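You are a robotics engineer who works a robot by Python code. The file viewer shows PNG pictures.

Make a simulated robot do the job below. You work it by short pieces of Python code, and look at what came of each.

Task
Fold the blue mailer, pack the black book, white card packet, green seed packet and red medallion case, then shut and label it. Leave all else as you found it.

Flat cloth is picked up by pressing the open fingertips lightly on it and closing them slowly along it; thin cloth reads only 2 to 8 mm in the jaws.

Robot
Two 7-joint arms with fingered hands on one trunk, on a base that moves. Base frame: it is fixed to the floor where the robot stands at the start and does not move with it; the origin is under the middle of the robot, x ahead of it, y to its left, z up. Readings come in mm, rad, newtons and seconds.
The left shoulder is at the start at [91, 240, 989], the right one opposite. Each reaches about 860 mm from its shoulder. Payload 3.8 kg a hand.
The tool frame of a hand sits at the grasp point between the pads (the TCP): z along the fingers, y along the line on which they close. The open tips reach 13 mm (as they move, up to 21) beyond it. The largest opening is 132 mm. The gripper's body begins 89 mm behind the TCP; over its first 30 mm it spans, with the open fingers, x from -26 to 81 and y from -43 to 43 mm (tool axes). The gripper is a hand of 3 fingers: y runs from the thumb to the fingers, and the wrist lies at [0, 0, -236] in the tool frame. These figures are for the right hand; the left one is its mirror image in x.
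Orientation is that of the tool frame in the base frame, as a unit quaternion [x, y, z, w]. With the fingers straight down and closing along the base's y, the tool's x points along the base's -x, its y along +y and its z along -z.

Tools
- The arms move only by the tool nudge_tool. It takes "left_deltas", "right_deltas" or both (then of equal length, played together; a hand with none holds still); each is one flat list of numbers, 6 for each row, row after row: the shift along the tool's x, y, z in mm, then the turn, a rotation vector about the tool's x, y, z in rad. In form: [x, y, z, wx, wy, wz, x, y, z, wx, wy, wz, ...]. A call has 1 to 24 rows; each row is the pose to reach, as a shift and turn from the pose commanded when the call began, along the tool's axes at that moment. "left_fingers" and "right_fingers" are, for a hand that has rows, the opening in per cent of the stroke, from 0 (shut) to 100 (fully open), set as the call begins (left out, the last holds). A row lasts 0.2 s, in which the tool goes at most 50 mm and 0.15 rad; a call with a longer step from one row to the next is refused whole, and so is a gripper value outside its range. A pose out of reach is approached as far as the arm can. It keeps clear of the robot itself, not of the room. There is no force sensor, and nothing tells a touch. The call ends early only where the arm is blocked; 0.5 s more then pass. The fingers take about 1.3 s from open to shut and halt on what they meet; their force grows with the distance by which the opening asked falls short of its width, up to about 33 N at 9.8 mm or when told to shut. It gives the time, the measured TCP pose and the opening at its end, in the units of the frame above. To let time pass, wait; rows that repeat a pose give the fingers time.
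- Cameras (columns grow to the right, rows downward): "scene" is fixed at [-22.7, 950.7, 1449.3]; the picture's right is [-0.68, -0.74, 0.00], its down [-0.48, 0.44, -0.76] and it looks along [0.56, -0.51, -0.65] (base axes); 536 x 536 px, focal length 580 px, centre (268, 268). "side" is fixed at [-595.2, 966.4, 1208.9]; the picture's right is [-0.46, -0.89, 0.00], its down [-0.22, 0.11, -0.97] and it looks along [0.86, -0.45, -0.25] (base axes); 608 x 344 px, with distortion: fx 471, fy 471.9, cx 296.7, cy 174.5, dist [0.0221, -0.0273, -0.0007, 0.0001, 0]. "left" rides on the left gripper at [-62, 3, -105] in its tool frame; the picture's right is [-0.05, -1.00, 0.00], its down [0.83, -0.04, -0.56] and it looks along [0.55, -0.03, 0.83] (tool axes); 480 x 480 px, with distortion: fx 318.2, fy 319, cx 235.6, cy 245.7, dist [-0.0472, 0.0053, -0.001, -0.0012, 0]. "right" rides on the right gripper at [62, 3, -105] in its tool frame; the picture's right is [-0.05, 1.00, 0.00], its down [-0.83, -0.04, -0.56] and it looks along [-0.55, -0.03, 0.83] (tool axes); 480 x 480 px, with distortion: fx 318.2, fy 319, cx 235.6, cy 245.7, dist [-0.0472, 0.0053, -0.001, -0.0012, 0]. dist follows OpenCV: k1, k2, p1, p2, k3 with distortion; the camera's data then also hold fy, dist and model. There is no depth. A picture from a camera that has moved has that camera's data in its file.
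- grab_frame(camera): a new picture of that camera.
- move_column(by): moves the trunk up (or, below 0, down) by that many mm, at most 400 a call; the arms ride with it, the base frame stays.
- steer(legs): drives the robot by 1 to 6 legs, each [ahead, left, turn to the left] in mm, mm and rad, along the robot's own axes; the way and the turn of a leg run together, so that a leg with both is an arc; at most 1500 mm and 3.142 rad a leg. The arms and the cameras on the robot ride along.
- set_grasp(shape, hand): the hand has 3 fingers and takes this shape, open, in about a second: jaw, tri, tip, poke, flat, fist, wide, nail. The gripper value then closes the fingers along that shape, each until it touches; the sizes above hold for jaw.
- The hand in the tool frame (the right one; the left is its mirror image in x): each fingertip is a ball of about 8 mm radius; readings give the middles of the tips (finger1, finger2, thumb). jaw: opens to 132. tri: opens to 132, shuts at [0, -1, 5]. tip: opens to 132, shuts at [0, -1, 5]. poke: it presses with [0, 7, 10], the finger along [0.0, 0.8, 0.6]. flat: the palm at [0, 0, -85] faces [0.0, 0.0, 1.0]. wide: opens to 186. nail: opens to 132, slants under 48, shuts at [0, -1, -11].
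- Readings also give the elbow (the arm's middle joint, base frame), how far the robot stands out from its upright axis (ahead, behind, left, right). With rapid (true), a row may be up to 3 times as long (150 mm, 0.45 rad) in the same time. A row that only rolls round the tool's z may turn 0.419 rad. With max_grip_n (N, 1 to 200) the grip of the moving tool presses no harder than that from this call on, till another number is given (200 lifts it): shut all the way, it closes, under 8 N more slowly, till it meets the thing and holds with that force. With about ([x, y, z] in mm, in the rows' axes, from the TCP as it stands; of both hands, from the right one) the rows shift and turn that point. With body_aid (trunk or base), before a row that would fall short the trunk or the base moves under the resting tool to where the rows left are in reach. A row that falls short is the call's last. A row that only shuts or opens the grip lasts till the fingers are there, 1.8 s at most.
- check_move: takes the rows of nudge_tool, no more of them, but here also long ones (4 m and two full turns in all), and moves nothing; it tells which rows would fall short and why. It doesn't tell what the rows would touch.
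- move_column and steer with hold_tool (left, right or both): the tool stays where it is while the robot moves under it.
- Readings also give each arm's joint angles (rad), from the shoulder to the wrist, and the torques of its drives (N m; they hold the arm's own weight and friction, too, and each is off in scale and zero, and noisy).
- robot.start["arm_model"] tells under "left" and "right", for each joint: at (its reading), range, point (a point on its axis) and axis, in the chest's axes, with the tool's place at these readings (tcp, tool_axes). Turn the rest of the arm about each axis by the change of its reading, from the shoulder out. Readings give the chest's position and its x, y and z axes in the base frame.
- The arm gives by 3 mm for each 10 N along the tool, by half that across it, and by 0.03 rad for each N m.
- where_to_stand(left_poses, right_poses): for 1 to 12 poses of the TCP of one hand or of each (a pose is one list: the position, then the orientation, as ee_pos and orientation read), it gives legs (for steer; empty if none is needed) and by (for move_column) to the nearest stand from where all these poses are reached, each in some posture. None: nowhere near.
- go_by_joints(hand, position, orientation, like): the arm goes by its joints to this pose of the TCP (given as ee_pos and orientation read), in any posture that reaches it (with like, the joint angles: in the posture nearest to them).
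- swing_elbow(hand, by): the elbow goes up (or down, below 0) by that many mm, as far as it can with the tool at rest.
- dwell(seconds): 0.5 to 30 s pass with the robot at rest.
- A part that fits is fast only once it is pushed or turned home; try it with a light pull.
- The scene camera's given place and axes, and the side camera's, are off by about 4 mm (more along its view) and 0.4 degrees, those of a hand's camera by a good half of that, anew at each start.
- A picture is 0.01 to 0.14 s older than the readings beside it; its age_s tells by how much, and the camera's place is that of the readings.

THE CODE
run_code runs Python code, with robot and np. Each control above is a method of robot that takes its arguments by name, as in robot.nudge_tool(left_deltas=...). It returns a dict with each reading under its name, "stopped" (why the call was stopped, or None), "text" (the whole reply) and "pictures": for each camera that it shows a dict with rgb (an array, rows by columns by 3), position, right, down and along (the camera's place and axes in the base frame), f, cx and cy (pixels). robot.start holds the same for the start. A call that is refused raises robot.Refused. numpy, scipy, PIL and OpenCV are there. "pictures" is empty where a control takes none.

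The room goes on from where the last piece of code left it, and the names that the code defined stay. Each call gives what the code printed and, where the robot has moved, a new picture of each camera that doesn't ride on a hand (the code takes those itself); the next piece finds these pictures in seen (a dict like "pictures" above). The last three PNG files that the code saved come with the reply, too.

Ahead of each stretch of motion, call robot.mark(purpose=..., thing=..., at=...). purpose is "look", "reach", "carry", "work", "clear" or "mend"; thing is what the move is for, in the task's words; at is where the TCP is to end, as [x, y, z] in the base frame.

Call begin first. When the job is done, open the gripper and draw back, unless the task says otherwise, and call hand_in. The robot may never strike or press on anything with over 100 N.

Request:
begin()

```text
The code runs in /workdir/runs/start0.
clock: 0.0
left_ee_pos: [407.6, 450.0, 959.1]
left_orientation: [0.0, 1.0, 0.0, 0.0]
left_grip_width: 131.8
left_shape: jaw
left_fingertips: [[-12.4, 74.4, 4.8], [12.0, 74.2, 4.9], [-0.1, -75.4, 4.1]]
left_joint angles: [0.988, 2.272, -0.325, 1.796, -0.937, 1.564, -1.321]
left_joint torques: [3.77, 11.34, 5.4, -2.85, -0.09, -0.11, -0.06]
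left_elbow: [112.3, 503.1, 1180.3]
right_ee_pos: [301.0, 44.7, 927.0]
right_orientation: [0.0, 1.0, 0.0, 0.001]
right_grip_width: 132.0
right_shape: jaw
right_fingertips: [[12.4, 73.6, 5.0], [-12.0, 74.0, 4.8], [-0.3, -74.8, 4.7]]
right_joint angles: [2.19, 0.457, -0.85, 2.042, 1.862, -1.957, 0.565]
right_joint torques: [10.38, 1.79, 6.16, -1.24, 0.05, 0.09, 0.22]
right_elbow: [422.0, -200.5, 1044.6]
trunk travel left (down, up): [-300.0, 182.0]
robot x, y, heading: [0.8, -2.2, 0.004]
stands out: [496.0, 289.0, 575.0, 300.0]
chest position: [55.2, 0.3, 1000.9]
chest axes: [[0.8433, 0.0, -0.5375], [0.0, 1.0, 0.0], [0.5375, 0.0, 0.8433]]
at 0 s; pictures: scene, side
```

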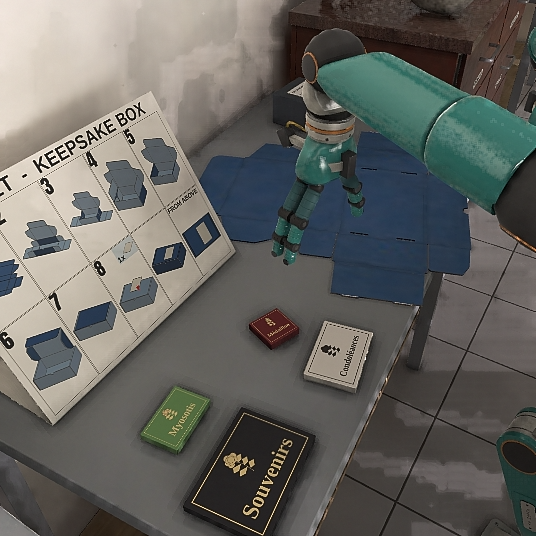

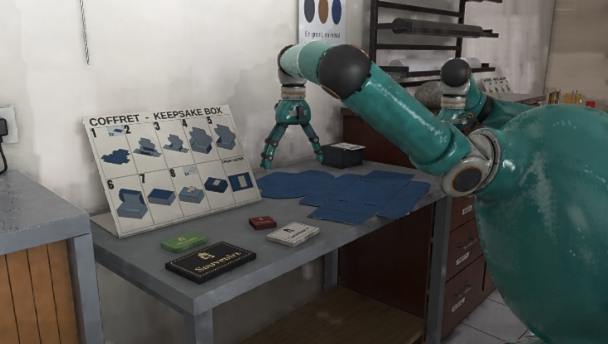

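```python
from PIL import Image
import numpy as np, json
print({k:(v if k not in('pictures','arm_model','text') else None) for k,v in robot.start.items()})
print(robot.start['arm_model'])
P={}
for c in ['scene','side','left','right']:
    r=robot.grab_frame(camera=c)
    P[c]=r['pictures'][c]
    print(c,{k:v for k,v in P[c].items() if k!='rgb'})
im=Image.fromarray(P['scene']['rgb']).crop((0,80,260,440)).resize((1040,1440),Image.LANCZOS); im.save('a.png')
Image.fromarray(P['left']['rgb']).resize((960,960),Image.LANCZOS).save('l.png')
Image.fromarray(P['right']['rgb']).resize((960,960),Image.LANCZOS).save('r.png')
```

```text
{'stopped': None, 'text': None, 'clock': 0.0, 'left_ee_pos': [407.6, 450.0, 959.1], 'left_orientation': [0.0, 1.0, 0.0, 0.0], 'left_grip_width': 131.8, 'left_shape': 'jaw', 'left_fingertips': [[-12.4, 74.4, 4.8], [12.0, 74.2, 4.9], [-0.1, -75.4, 4.1]], 'left_joint angles': [0.988, 2.272, -0.325, 1.796, -0.937, 1.564, -1.321], 'left_joint torques': [3.77, 11.34, 5.4, -2.85, -0.09, -0.11, -0.06], 'left_elbow': [112.3, 503.1, 1180.3], 'right_ee_pos': [301.0, 44.7, 927.0], 'right_orientation': [0.0, 1.0, 0.0, 0.001], 'right_grip_width': 132.0, 'right_shape': 'jaw', 'right_fingertips': [[12.4, 73.6, 5.0], [-12.0, 74.0, 4.8], [-0.3, -74.8, 4.7]], 'right_joint angles': [2.19, 0.457, -0.85, 2.042, 1.862, -1.957, 0.565], 'right_joint torques': [10.38, 1.79, 6.16, -1.24, 0.05, 0.09, 0.22], 'right_elbow': [422.0, -200.5, 1044.6], 'trunk travel left (down, up)': [-300.0, 182.0], 'robot x, y, heading': [0.8, -2.2, 0.004], 'stands out': [496.0, 289.0, 575.0, 300.0], 'chest position': [55.2, 0.3, 1000.9], 'chest axes': [[0.8433, 0.0, -0.5375], [0.0, 1.0, 0.0], [0.5375, 0.0, 0.8433]], 'pictures': None, 'arm_model': None}
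{'left': {'at': [0.98838, 2.27224, -0.32533, 1.79612, -0.93794, 1.56451, -1.32087], 'range': [[-1.15192, 2.96706], [-0.40143, 2.56563], [-2.56563, 2.56563], [0.03491, 2.51327], [-2.86234, 2.86234], [-2.00713, 2.00713], [-3.00197, 3.00197]], 'point': [[20.0, 173.9, 0.0], [37.0, 240.2, 8.8], [5.5, 319.1, 54.9], [-45.5, 501.3, 181.6], [28.3, 500.8, 248.6], [194.3, 450.7, 353.0], [223.9, 450.7, 306.6]], 'axis': [[0.0, -0.9553, -0.2955], [0.55, -0.2468, 0.7979], [0.3264, -0.8159, -0.4774], [0.5527, 0.5744, -0.6038], [-0.8203, 0.2474, -0.5156], [0.2085, 0.9689, 0.1331], [-0.5376, -0.0002, 0.8432]], 'slides': [False, False, False, False, False, False, False], 'tcp': [321.3, 450.8, 153.7], 'tool_axes': [[-0.8432, 0.0, -0.5376], [-0.0001, 1.0, 0.0002], [0.5376, 0.0002, -0.8432]]}, 'right': {'at': [2.18969, 0.45693, -0.85067, 2.04204, 1.86262, -1.95704, 0.56479], 'range': [[-1.15192, 2.96706], [-0.40143, 2.56563], [-2.56563, 2.56563], [0.03491, 2.51327], [-2.86234, 2.86234], [-2.00713, 2.00713], [-3.00197, 3.00197]], 'point': [[20.0, -173.9, 0.0], [36.6, -233.4, 30.8], [114.4, -231.5, 88.2], [287.5, -200.7, 232.8], [245.7, -113.7, 258.0], [120.1, 44.6, 268.2], [149.7, 44.6, 221.9]], 'axis': [[0.0, -0.9553, 0.2955], [0.5802, -0.2407, -0.7781], [0.8045, 0.02, 0.5936], [-0.5201, -0.459, 0.7203], [-0.6208, 0.7823, 0.0503], [0.7114, 0.5353, 0.4553], [0.5389, 0.0002, -0.8424]], 'slides': [False, False, False, False, False, False, False], 'tcp': [247.5, 44.7, 69.1], 'tool_axes': [[-0.8424, 0.0, -0.5389], [-0.0001, 1.0, 0.0001], [0.5389, 0.0002, -0.8424]]}}
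scene {'position': array([ -22.7,  950.7, 1449.3]), 'right': array([-0.6751, -0.7378,  0.    ]), 'down': array([-0.4786,  0.438 , -0.761 ]), 'along': array([ 0.5614, -0.5137, -0.6488]), 'f': 580.4, 'cx': 268.0, 'cy': 268.0, 'age_s': 0.02}
side {'position': array([-595.2,  966.4, 1208.9]), 'right': array([-0.4629, -0.8864,  0.    ]), 'down': array([-0.218 ,  0.1138, -0.9693]), 'along': array([ 0.8592, -0.4487, -0.2459]), 'f': 471.0, 'cx': 296.7, 'cy': 174.5, 'fy': 471.9, 'dist': array([ 0.0221, -0.0273, -0.0007,  0.0001,  0.    ]), 'model': 'radial', 'age_s': 0.027}
left {'position': array([ 471.6,  454.9, 1062.8]), 'right': array([ 0.0524, -0.9987, -0.0021]), 'down': array([-0.8298, -0.0447,  0.5562]), 'along': array([-0.5556, -0.0275, -0.831 ]), 'f': 318.2, 'cx': 235.6, 'cy': 245.7, 'fy': 319.0, 'dist': array([-0.0472,  0.0053, -0.001 , -0.0012,  0.    ]), 'model': 'radial', 'age_s': 0.036}
right {'position': array([ 238.6,   49.9, 1034. ]), 'right': array([5.190e-02, 9.987e-01, 5.000e-04]), 'down': array([ 0.8301, -0.0434,  0.5561]), 'along': array([ 0.5553, -0.0285, -0.8312]), 'f': 318.2, 'cx': 235.6, 'cy': 245.7, 'fy': 319.0, 'dist': array([-0.0472,  0.0053, -0.001 , -0.0012,  0.    ]), 'model': 'radial', 'age_s': 0.046}
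at 0 s; pictures: a.png, l.png, r.png
```

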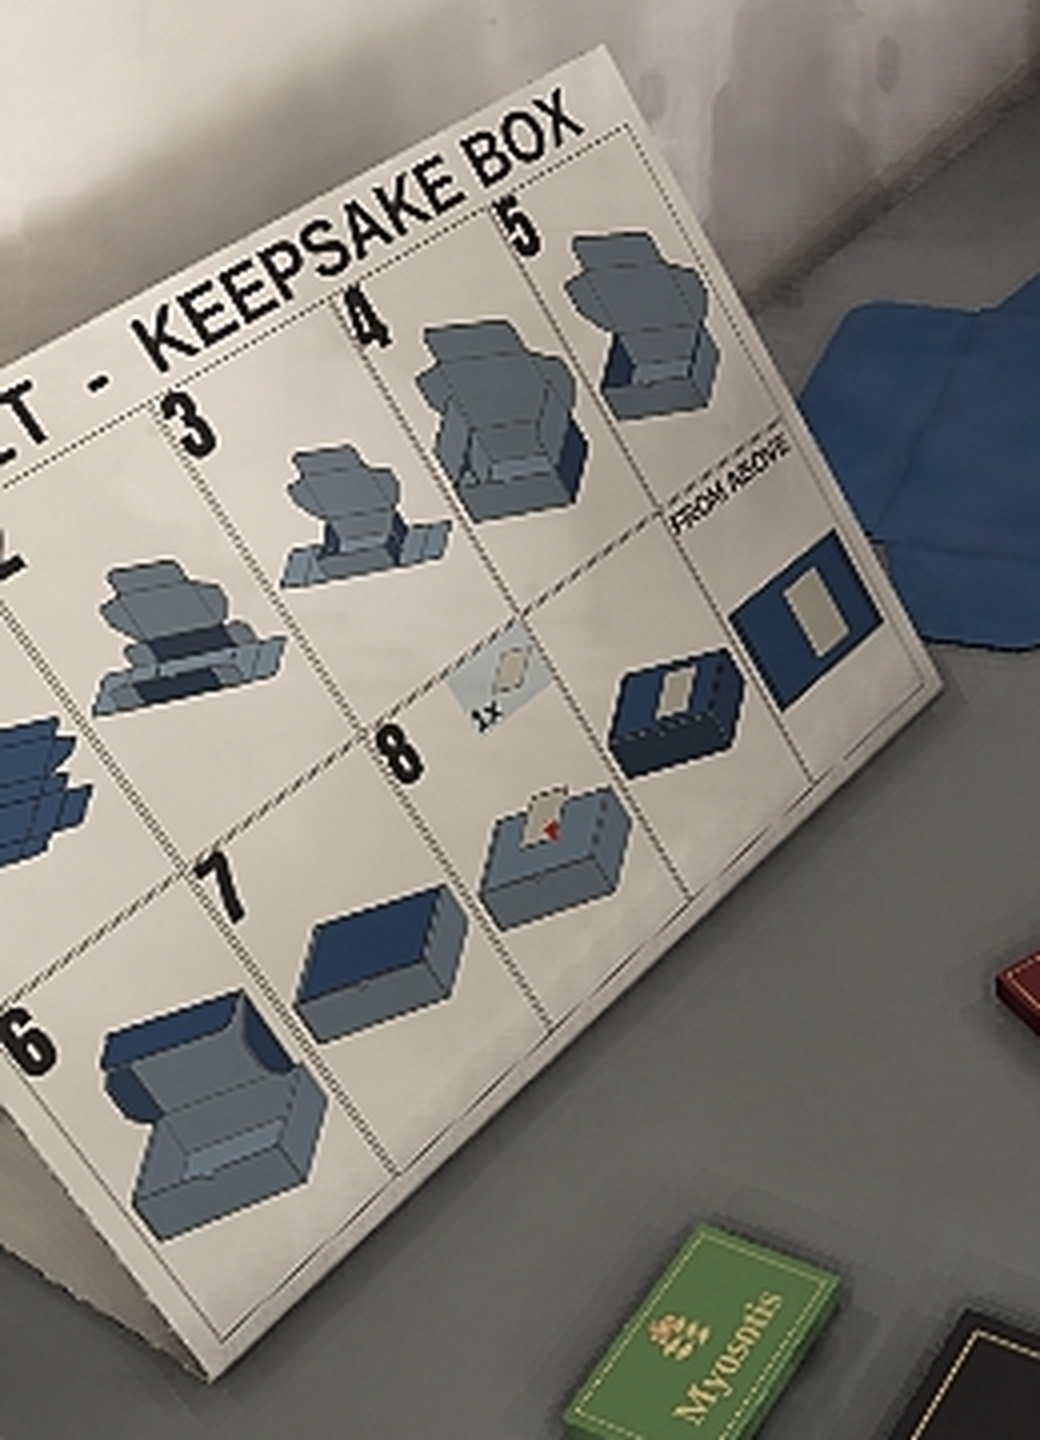

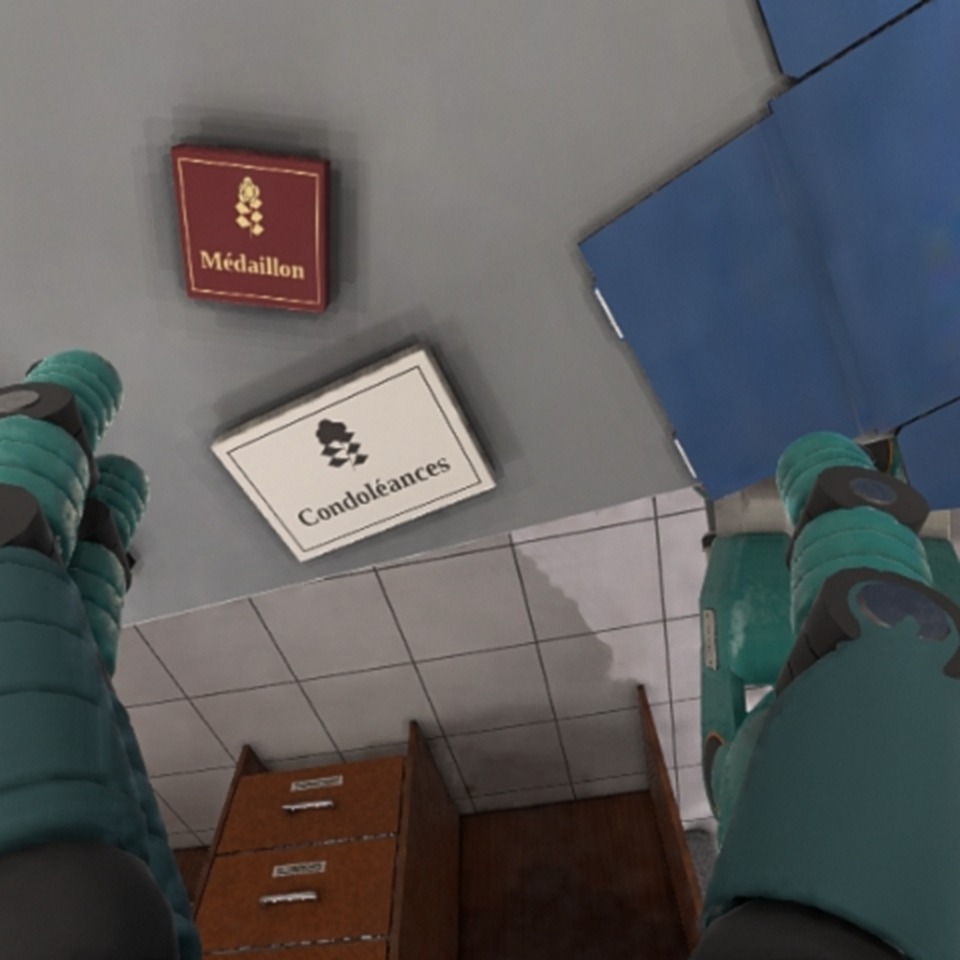

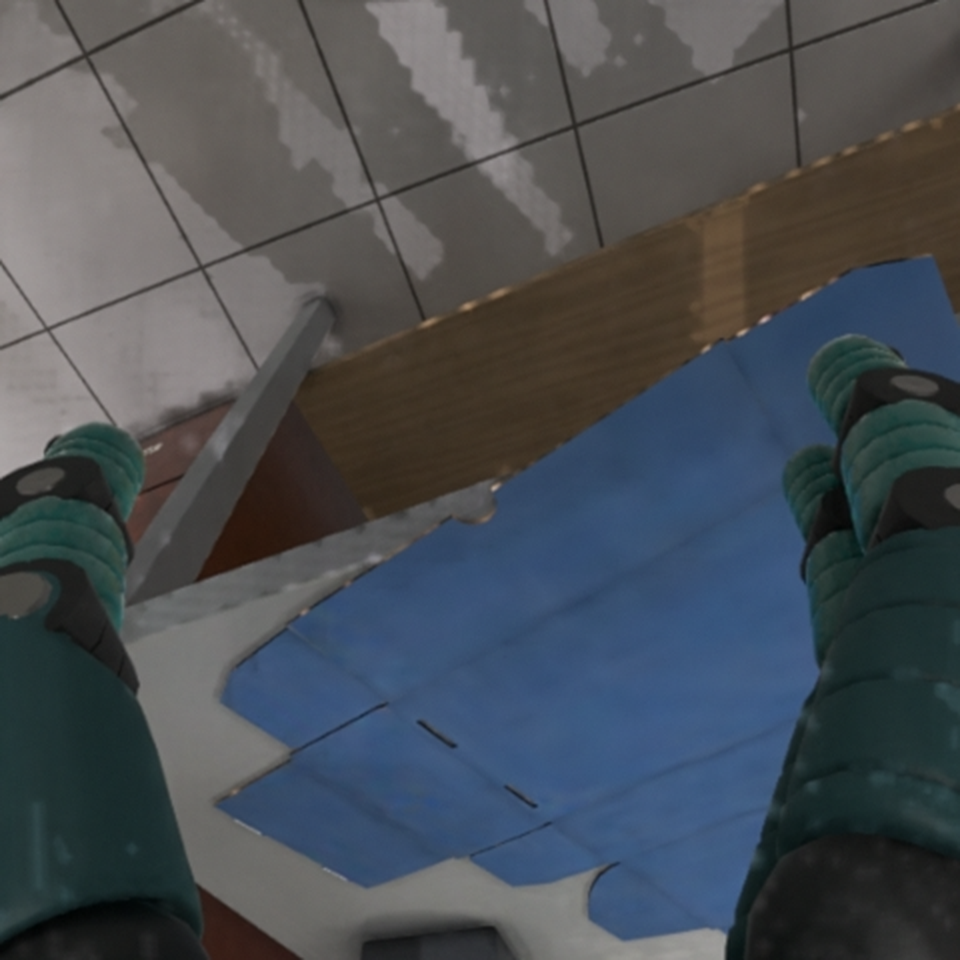

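```python
import cv2
from scipy.spatial.transform import Rotation as Rot
def cam(p):
    R=np.array([p['right'],p['down'],p['along']],float)
    K=np.array([[p['f'],0,p['cx']],[0,p.get('fy',p['f']),p['cy']],[0,0,1.]])
    d=np.array(p.get('dist',np.zeros(5)),float)
    return R,K,d,np.array(p['position'],float)
def ray(p,uv):
    R,K,d,c=cam(p)
    n=cv2.undistortPoints(np.array(uv,float).reshape(-1,1,2),K,d).reshape(-1,2)
    v=np.c_[n,np.ones(len(n))]@R
    return c,v/np.linalg.norm(v,axis=1)[:,None]
def onz(p,uv,z):
    c,v=ray(p,uv); t=(z-c[2])/v[:,2]; return c+v*t[:,None]
def proj(p,X):
    R,K,d,c=cam(p)
    X=np.array(X,float).reshape(-1,3); Y=(X-c)@R.T
    x=Y[:,0]/Y[:,2]; y=Y[:,1]/Y[:,2]; r2=x*x+y*y
    k=1+d[0]*r2+d[1]*r2*r2
    xd=x*k+2*d[2]*x*y+d[3]*(r2+2*x*x); yd=y*k+d[2]*(r2+2*y*y)+2*d[3]*x*y
    uv=np.c_[K[0,0]*xd+K[0,2],K[1,1]*yd+K[1,2]]
    uv[(Y[:,2]<=1)|(r2>3)]=-1e4
    return uv
def tri(obs):
    A=np.zeros((3,3));b=np.zeros(3);L=[]
    for p,uv in obs:
        c,v=ray(p,[uv]);v=v[0];M=np.eye(3)-np.outer(v,v);A+=M;b+=M@c;L.append((c,M))
    X=np.linalg.solve(A,b)
    return X,[round(float(np.linalg.norm(M@(X-c))),1) for c,M in L]
def crop(p,box,s,name):
    im=Image.fromarray(p['rgb']).crop(box); im=im.resize((int(im.width*s),int(im.height*s)),Image.BICUBIC); im.save(name); return im
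crop(P['scene'],(180,60,500,420),4,'a.png')
crop(P['side'],(70,90,450,300),4,'b.png')
crop(P['side'],(75,100,265,240),7,'c.png')
for nm,o in {'red1':[(P['scene'],(249,323)),(P['left'],(86,74))],'red2':[(P['scene'],(277,308)),(P['left'],(165,80))],
 'wh1':[(P['scene'],(324,321)),(P['left'],(213,174))],'wh2':[(P['scene'],(376,332)),(P['left'],(248,243))],
 'blue':[(P['scene'],(331,292)),(P['left'],(290,121))],'blue2':[(P['scene'],(421,306)),(P['left'],(356,250))]}.items(): print(nm,tri(o))
```

```text
red1 (array([446.10058917, 558.23656455, 819.23175846]), [1.7, 1.7])
red2 (array([443.64466577, 503.75602617, 816.94519331]), [0.9, 0.9])
wh1 (array([375.98174785, 469.38636938, 815.85359628]), [0.9, 0.9])
wh2 (array([308.72491179, 433.3036775 , 816.74389021]), [2.7, 2.7])
blue (array([418.07991913, 410.22903047, 809.57796362]), [0.9, 0.9])
blue2 (array([301.11377198, 326.9386723 , 806.82964835]), [0.9, 0.9])
at 0 s; pictures: a.png, b.png, c.png
```

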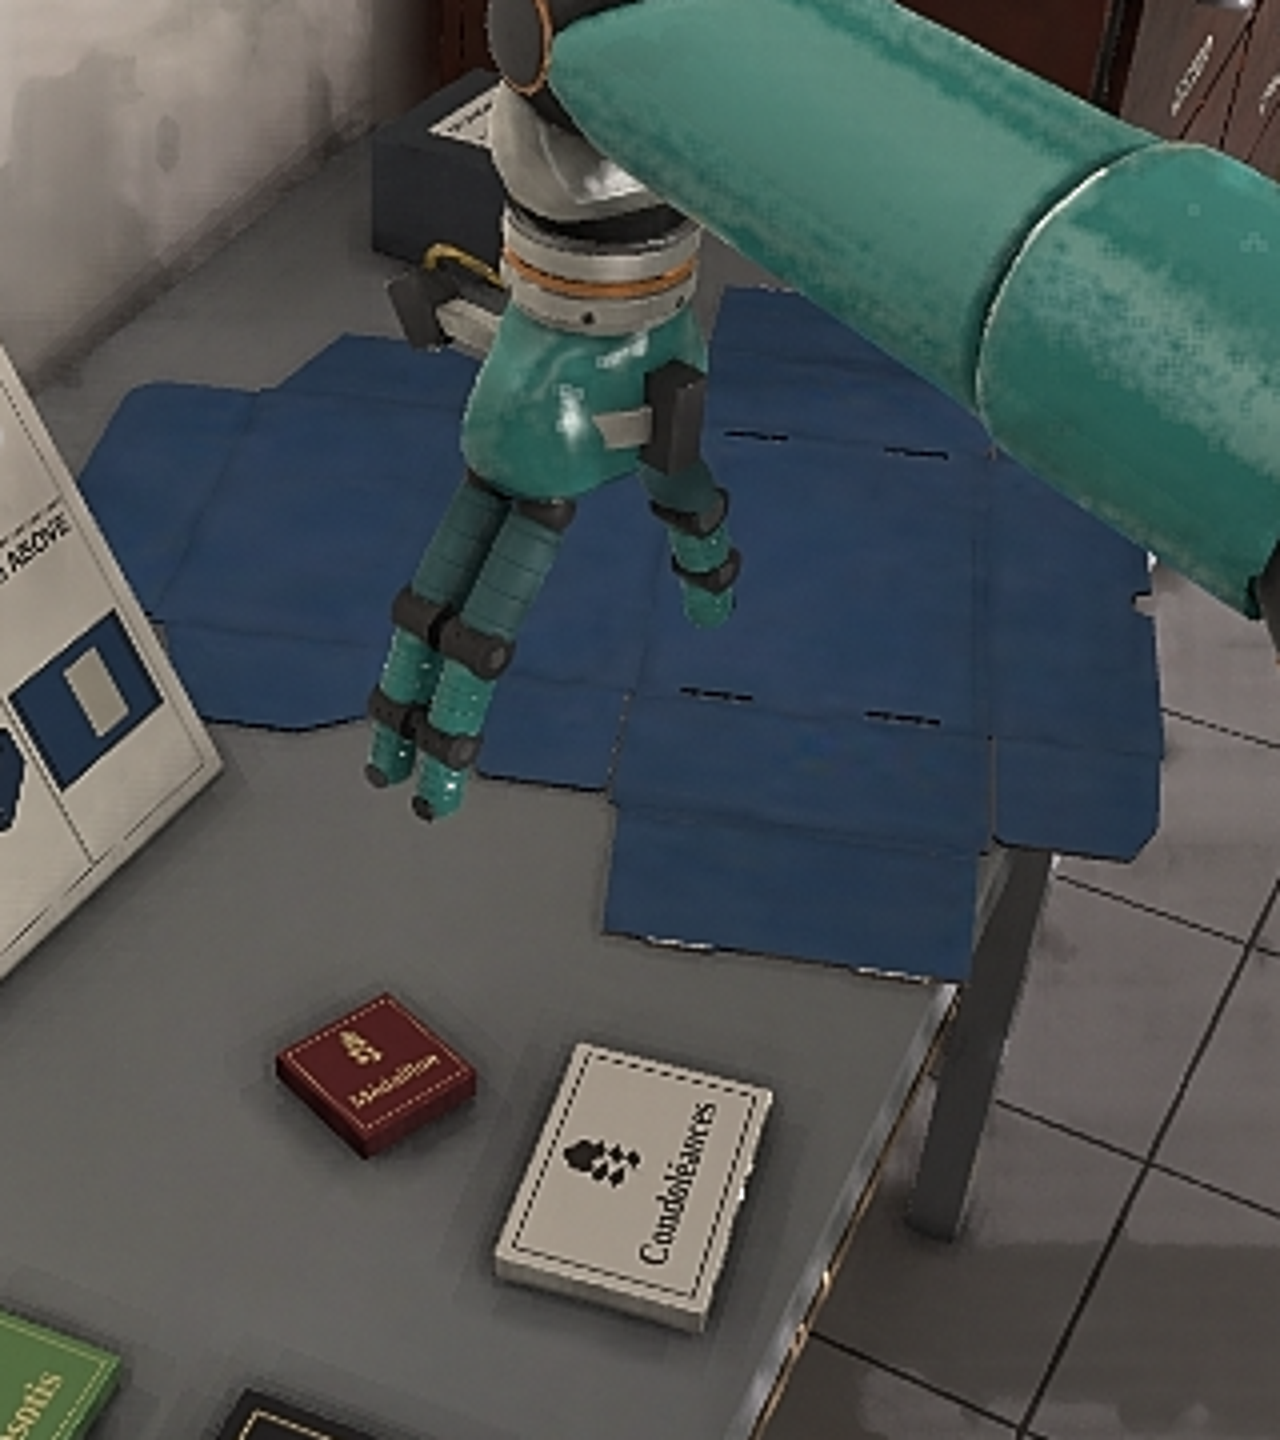

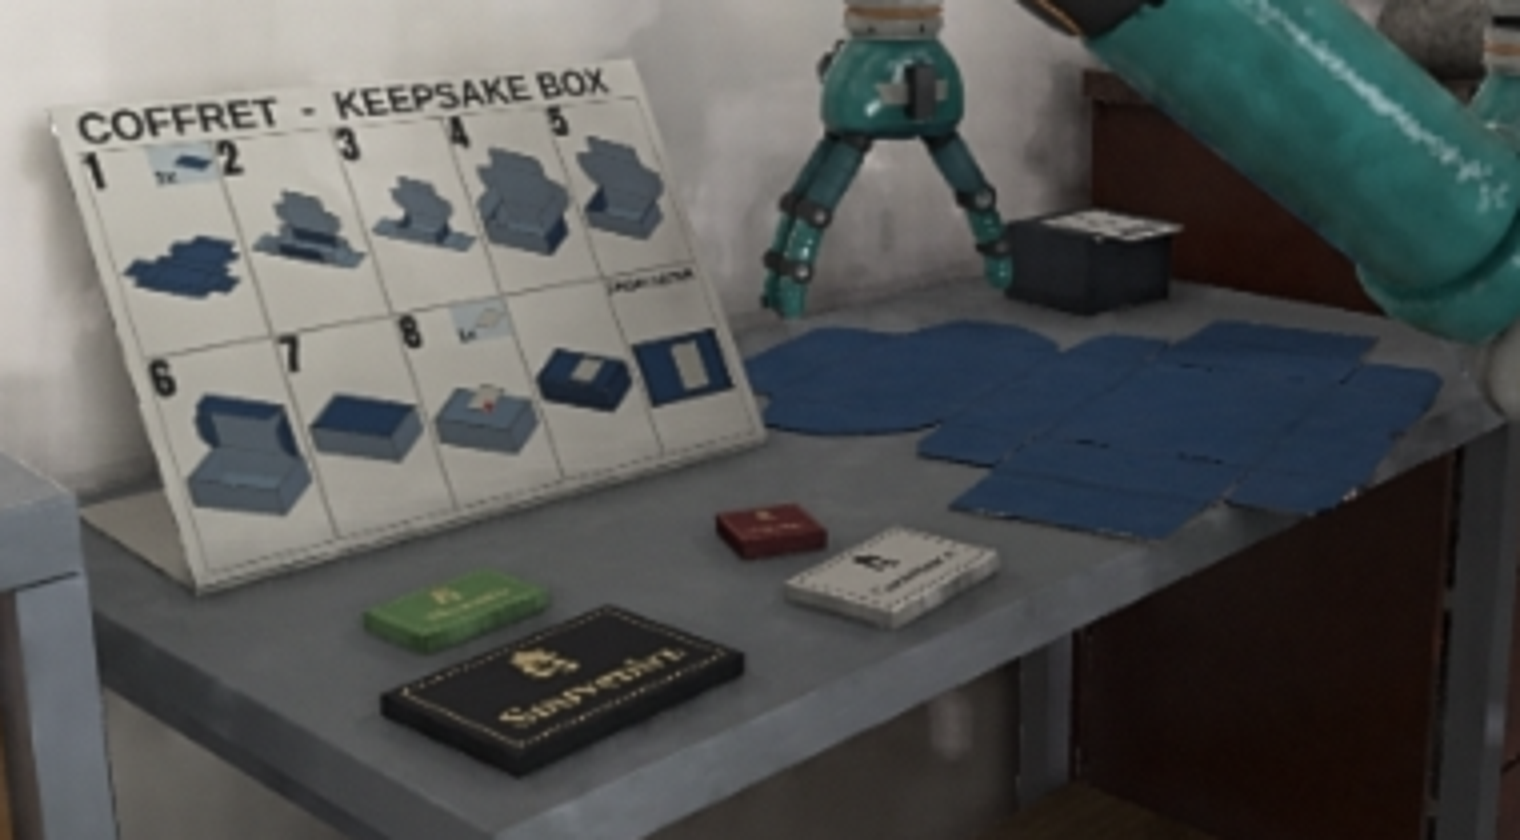

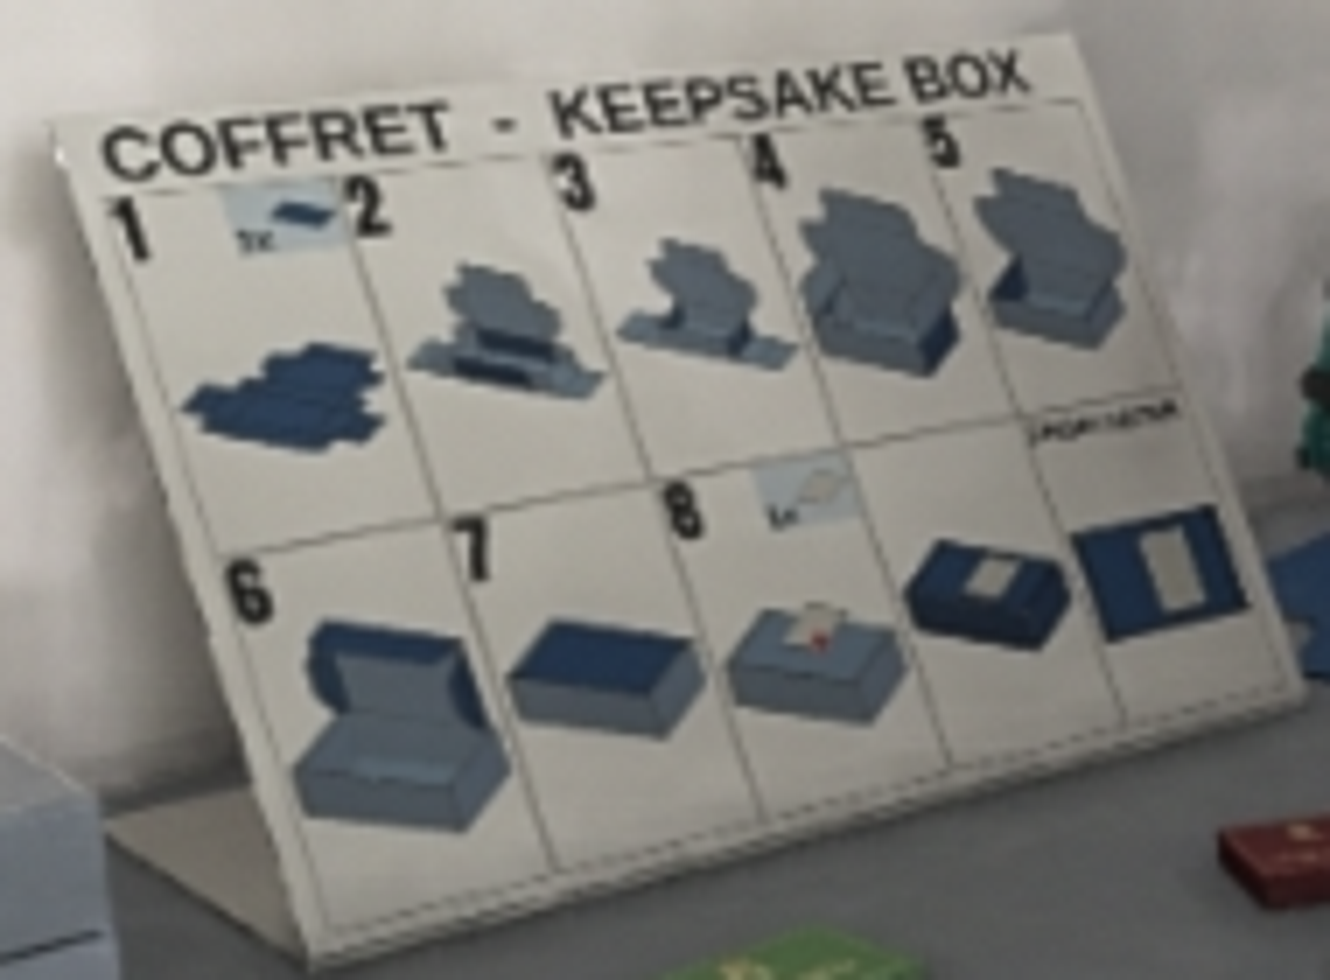

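```python
from PIL import ImageDraw
def ortho(p,z,xr,yr,s=1.5,O=(0,0),th=0,grid=50,name=None,gain=1.0):
    # image up = local +x, left = local +y
    H=int((xr[1]-xr[0])*s);W=int((yr[1]-yr[0])*s)
    xs=xr[1]-(np.arange(H)+.5)/s; ys=yr[1]-(np.arange(W)+.5)/s
    X,Y=np.meshgrid(xs,ys,indexing='ij')
    c,sn=np.cos(th),np.sin(th)
    Wp=np.c_[O[0]+c*X.ravel()-sn*Y.ravel(),O[1]+sn*X.ravel()+c*Y.ravel(),np.full(X.size,z)]
    uv=proj(p,Wp).astype(np.float32)
    im=cv2.remap(p['rgb'],uv[:,0].reshape(H,W),uv[:,1].reshape(H,W),cv2.INTER_CUBIC)
    im=Image.fromarray(np.clip(im*float(gain),0,255).astype(np.uint8)); d=ImageDraw.Draw(im,'RGBA')
    if grid:
        for x in range(int(np.ceil(xr[0]/grid)*grid),int(xr[1]),grid):
            v=(xr[1]-x)*s; d.line([(0,v),(W,v)],fill=(255,255,0,50)); d.text((2,v-10),str(x),fill=(255,255,0,255))
        for y in range(int(np.ceil(yr[0]/grid)*grid),int(yr[1]),grid):
            u=(yr[1]-y)*s; d.line([(u,0),(u,H)],fill=(255,255,0,50)); d.text((u+2,2),str(y),fill=(255,255,0,255))
    if name: im.save(name)
    return im
ortho(P['scene'],806,(100,1000),(-200,950),1.2,name='a.png',gain=1.4)
ortho(P['right'],806,(100,1000),(-200,950),1.2,name='b.png')
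ortho(P['side'],806,(100,1000),(-200,950),1.2,name='c.png',gain=1.4)
```

```text
at 0 s; pictures: a.png, b.png, c.png
```

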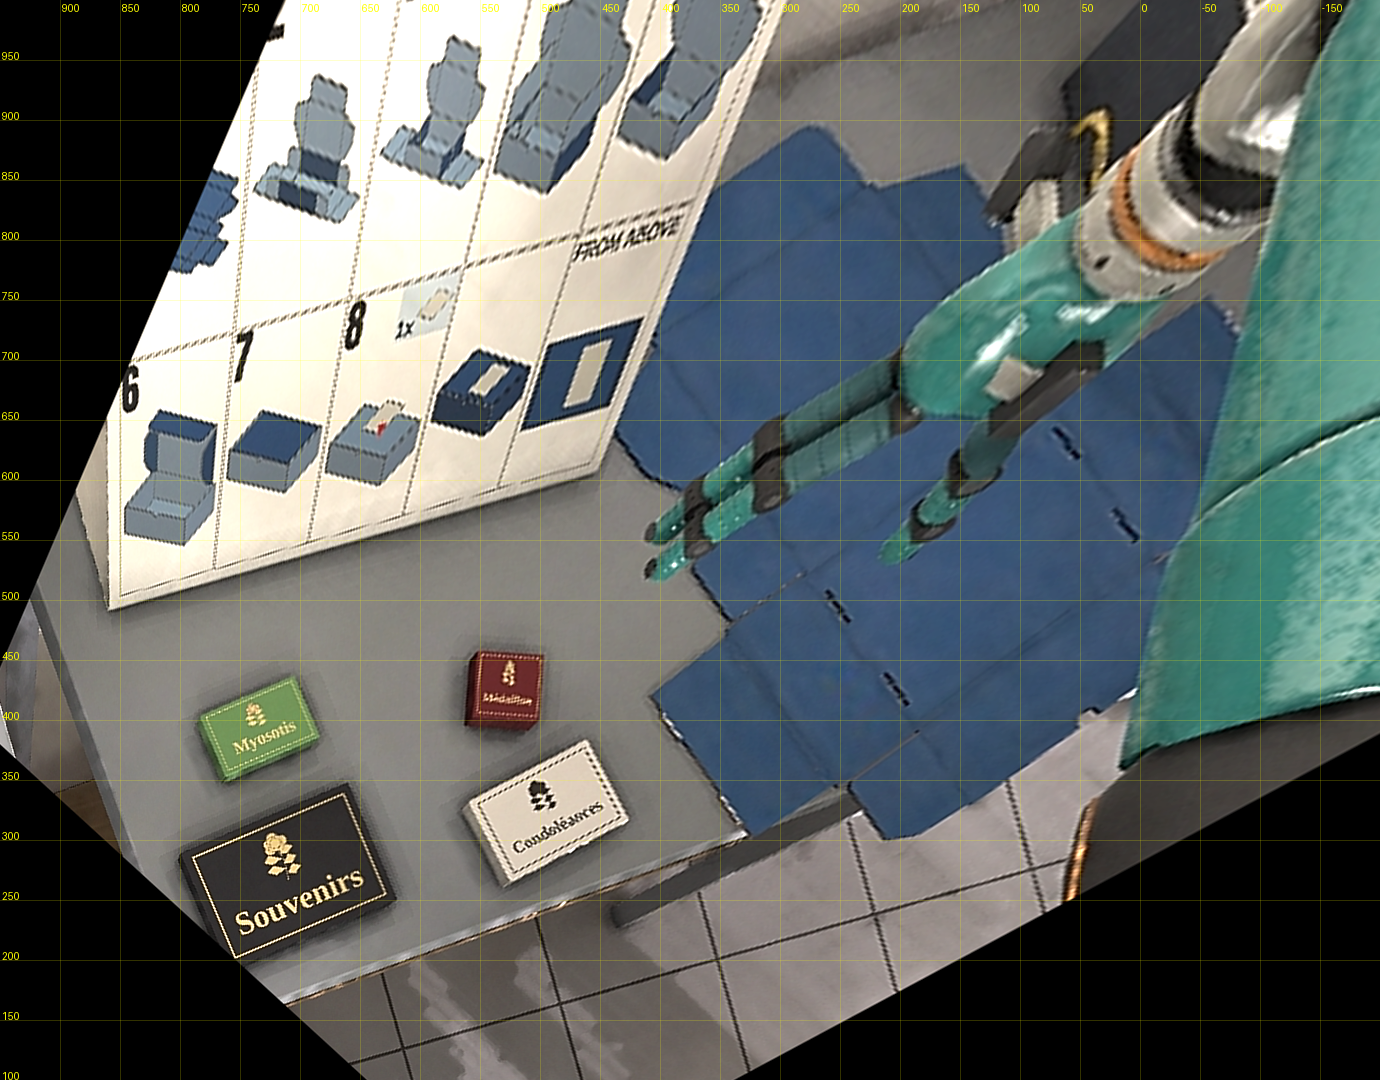

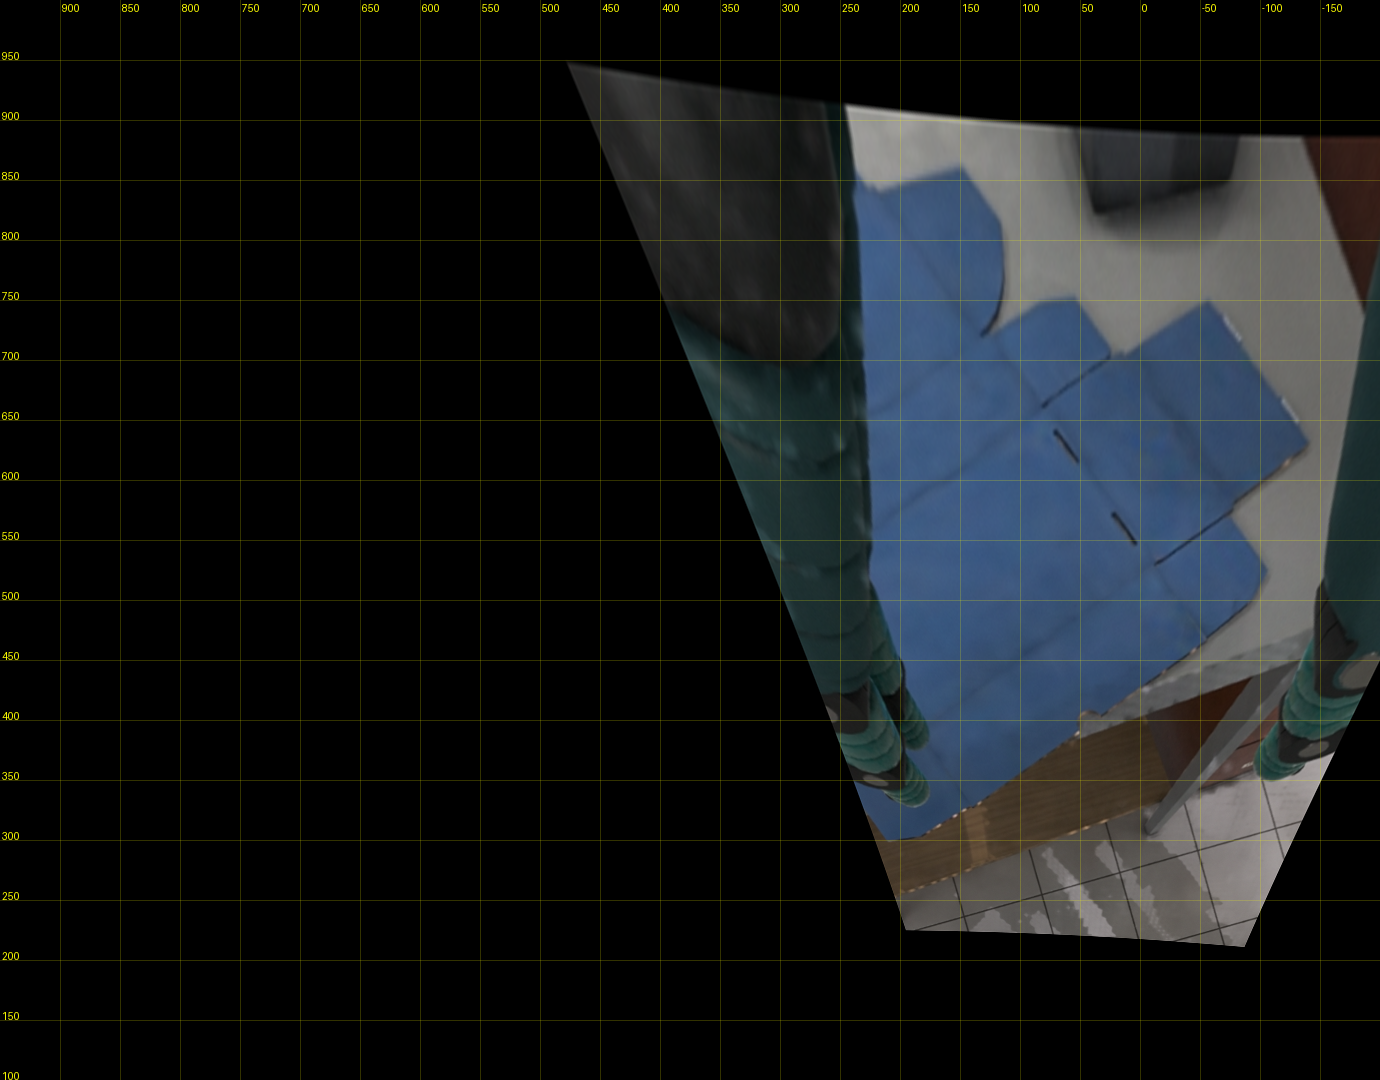

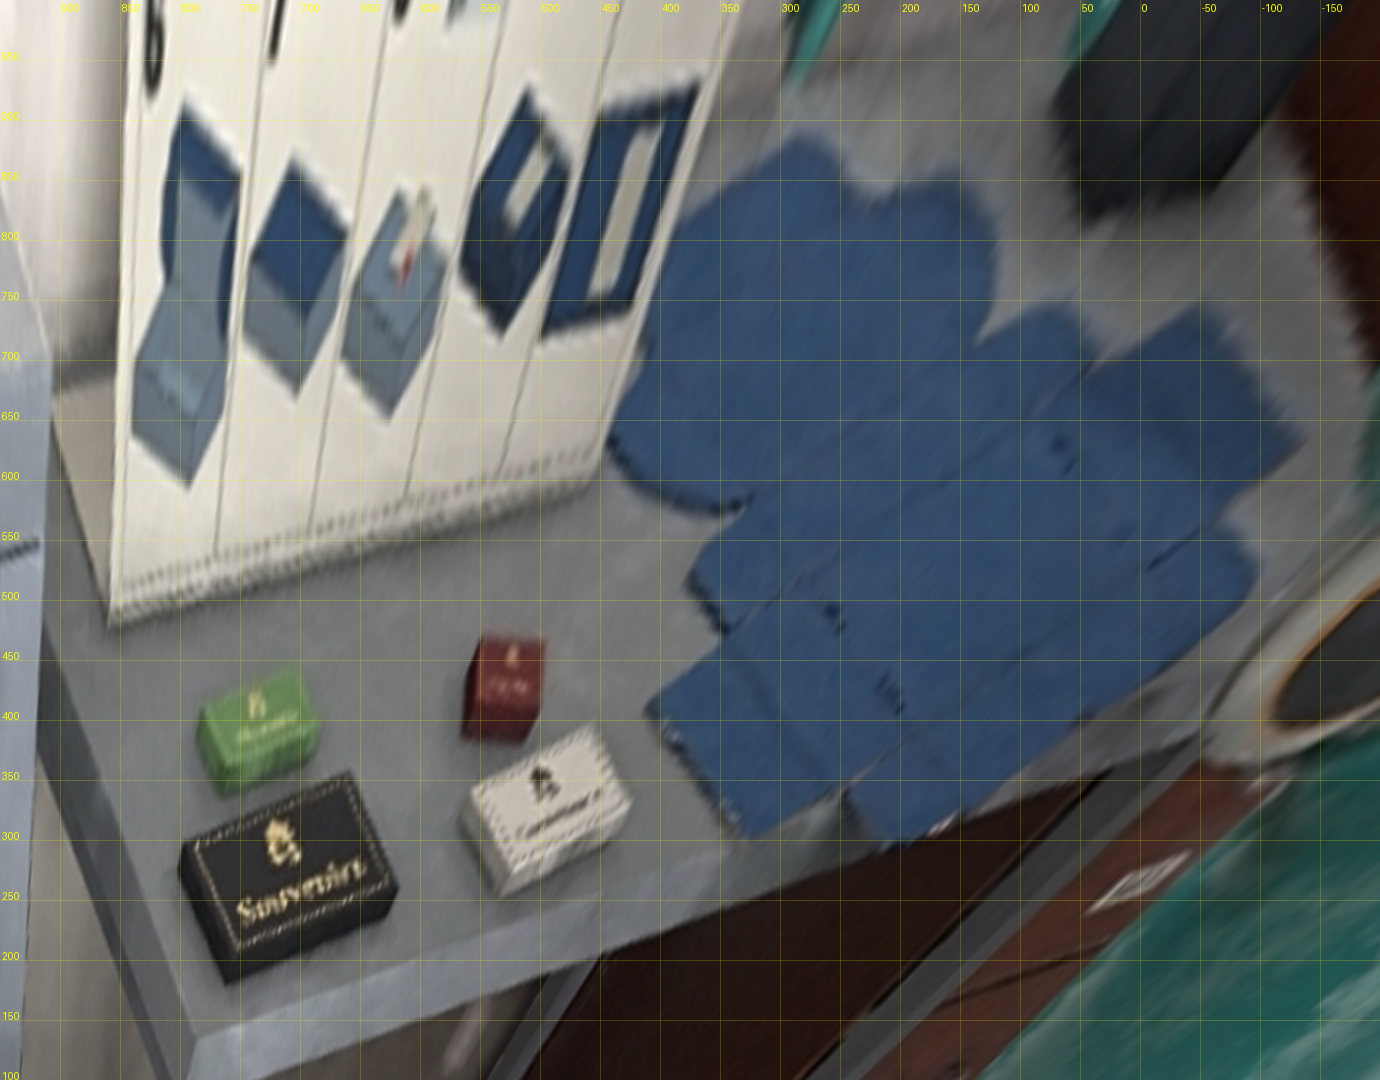

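```python
O=np.array([528.2,132.7]);TH=np.radians(35.5)
ortho(P['scene'],806,(-180,400),(-290,290),2.4,O,TH,name='a.png',gain=1.8,grid=20)
ortho(P['right'],806,(-180,400),(-290,290),2.4,O,TH,name='b.png',gain=1.2,grid=20)
ortho(P['left'],806,(-180,400),(0,580),2.4,O,TH,name='c.png',gain=1.2,grid=20)
```

```text
at 0 s; pictures: a.png, b.png, c.png
```

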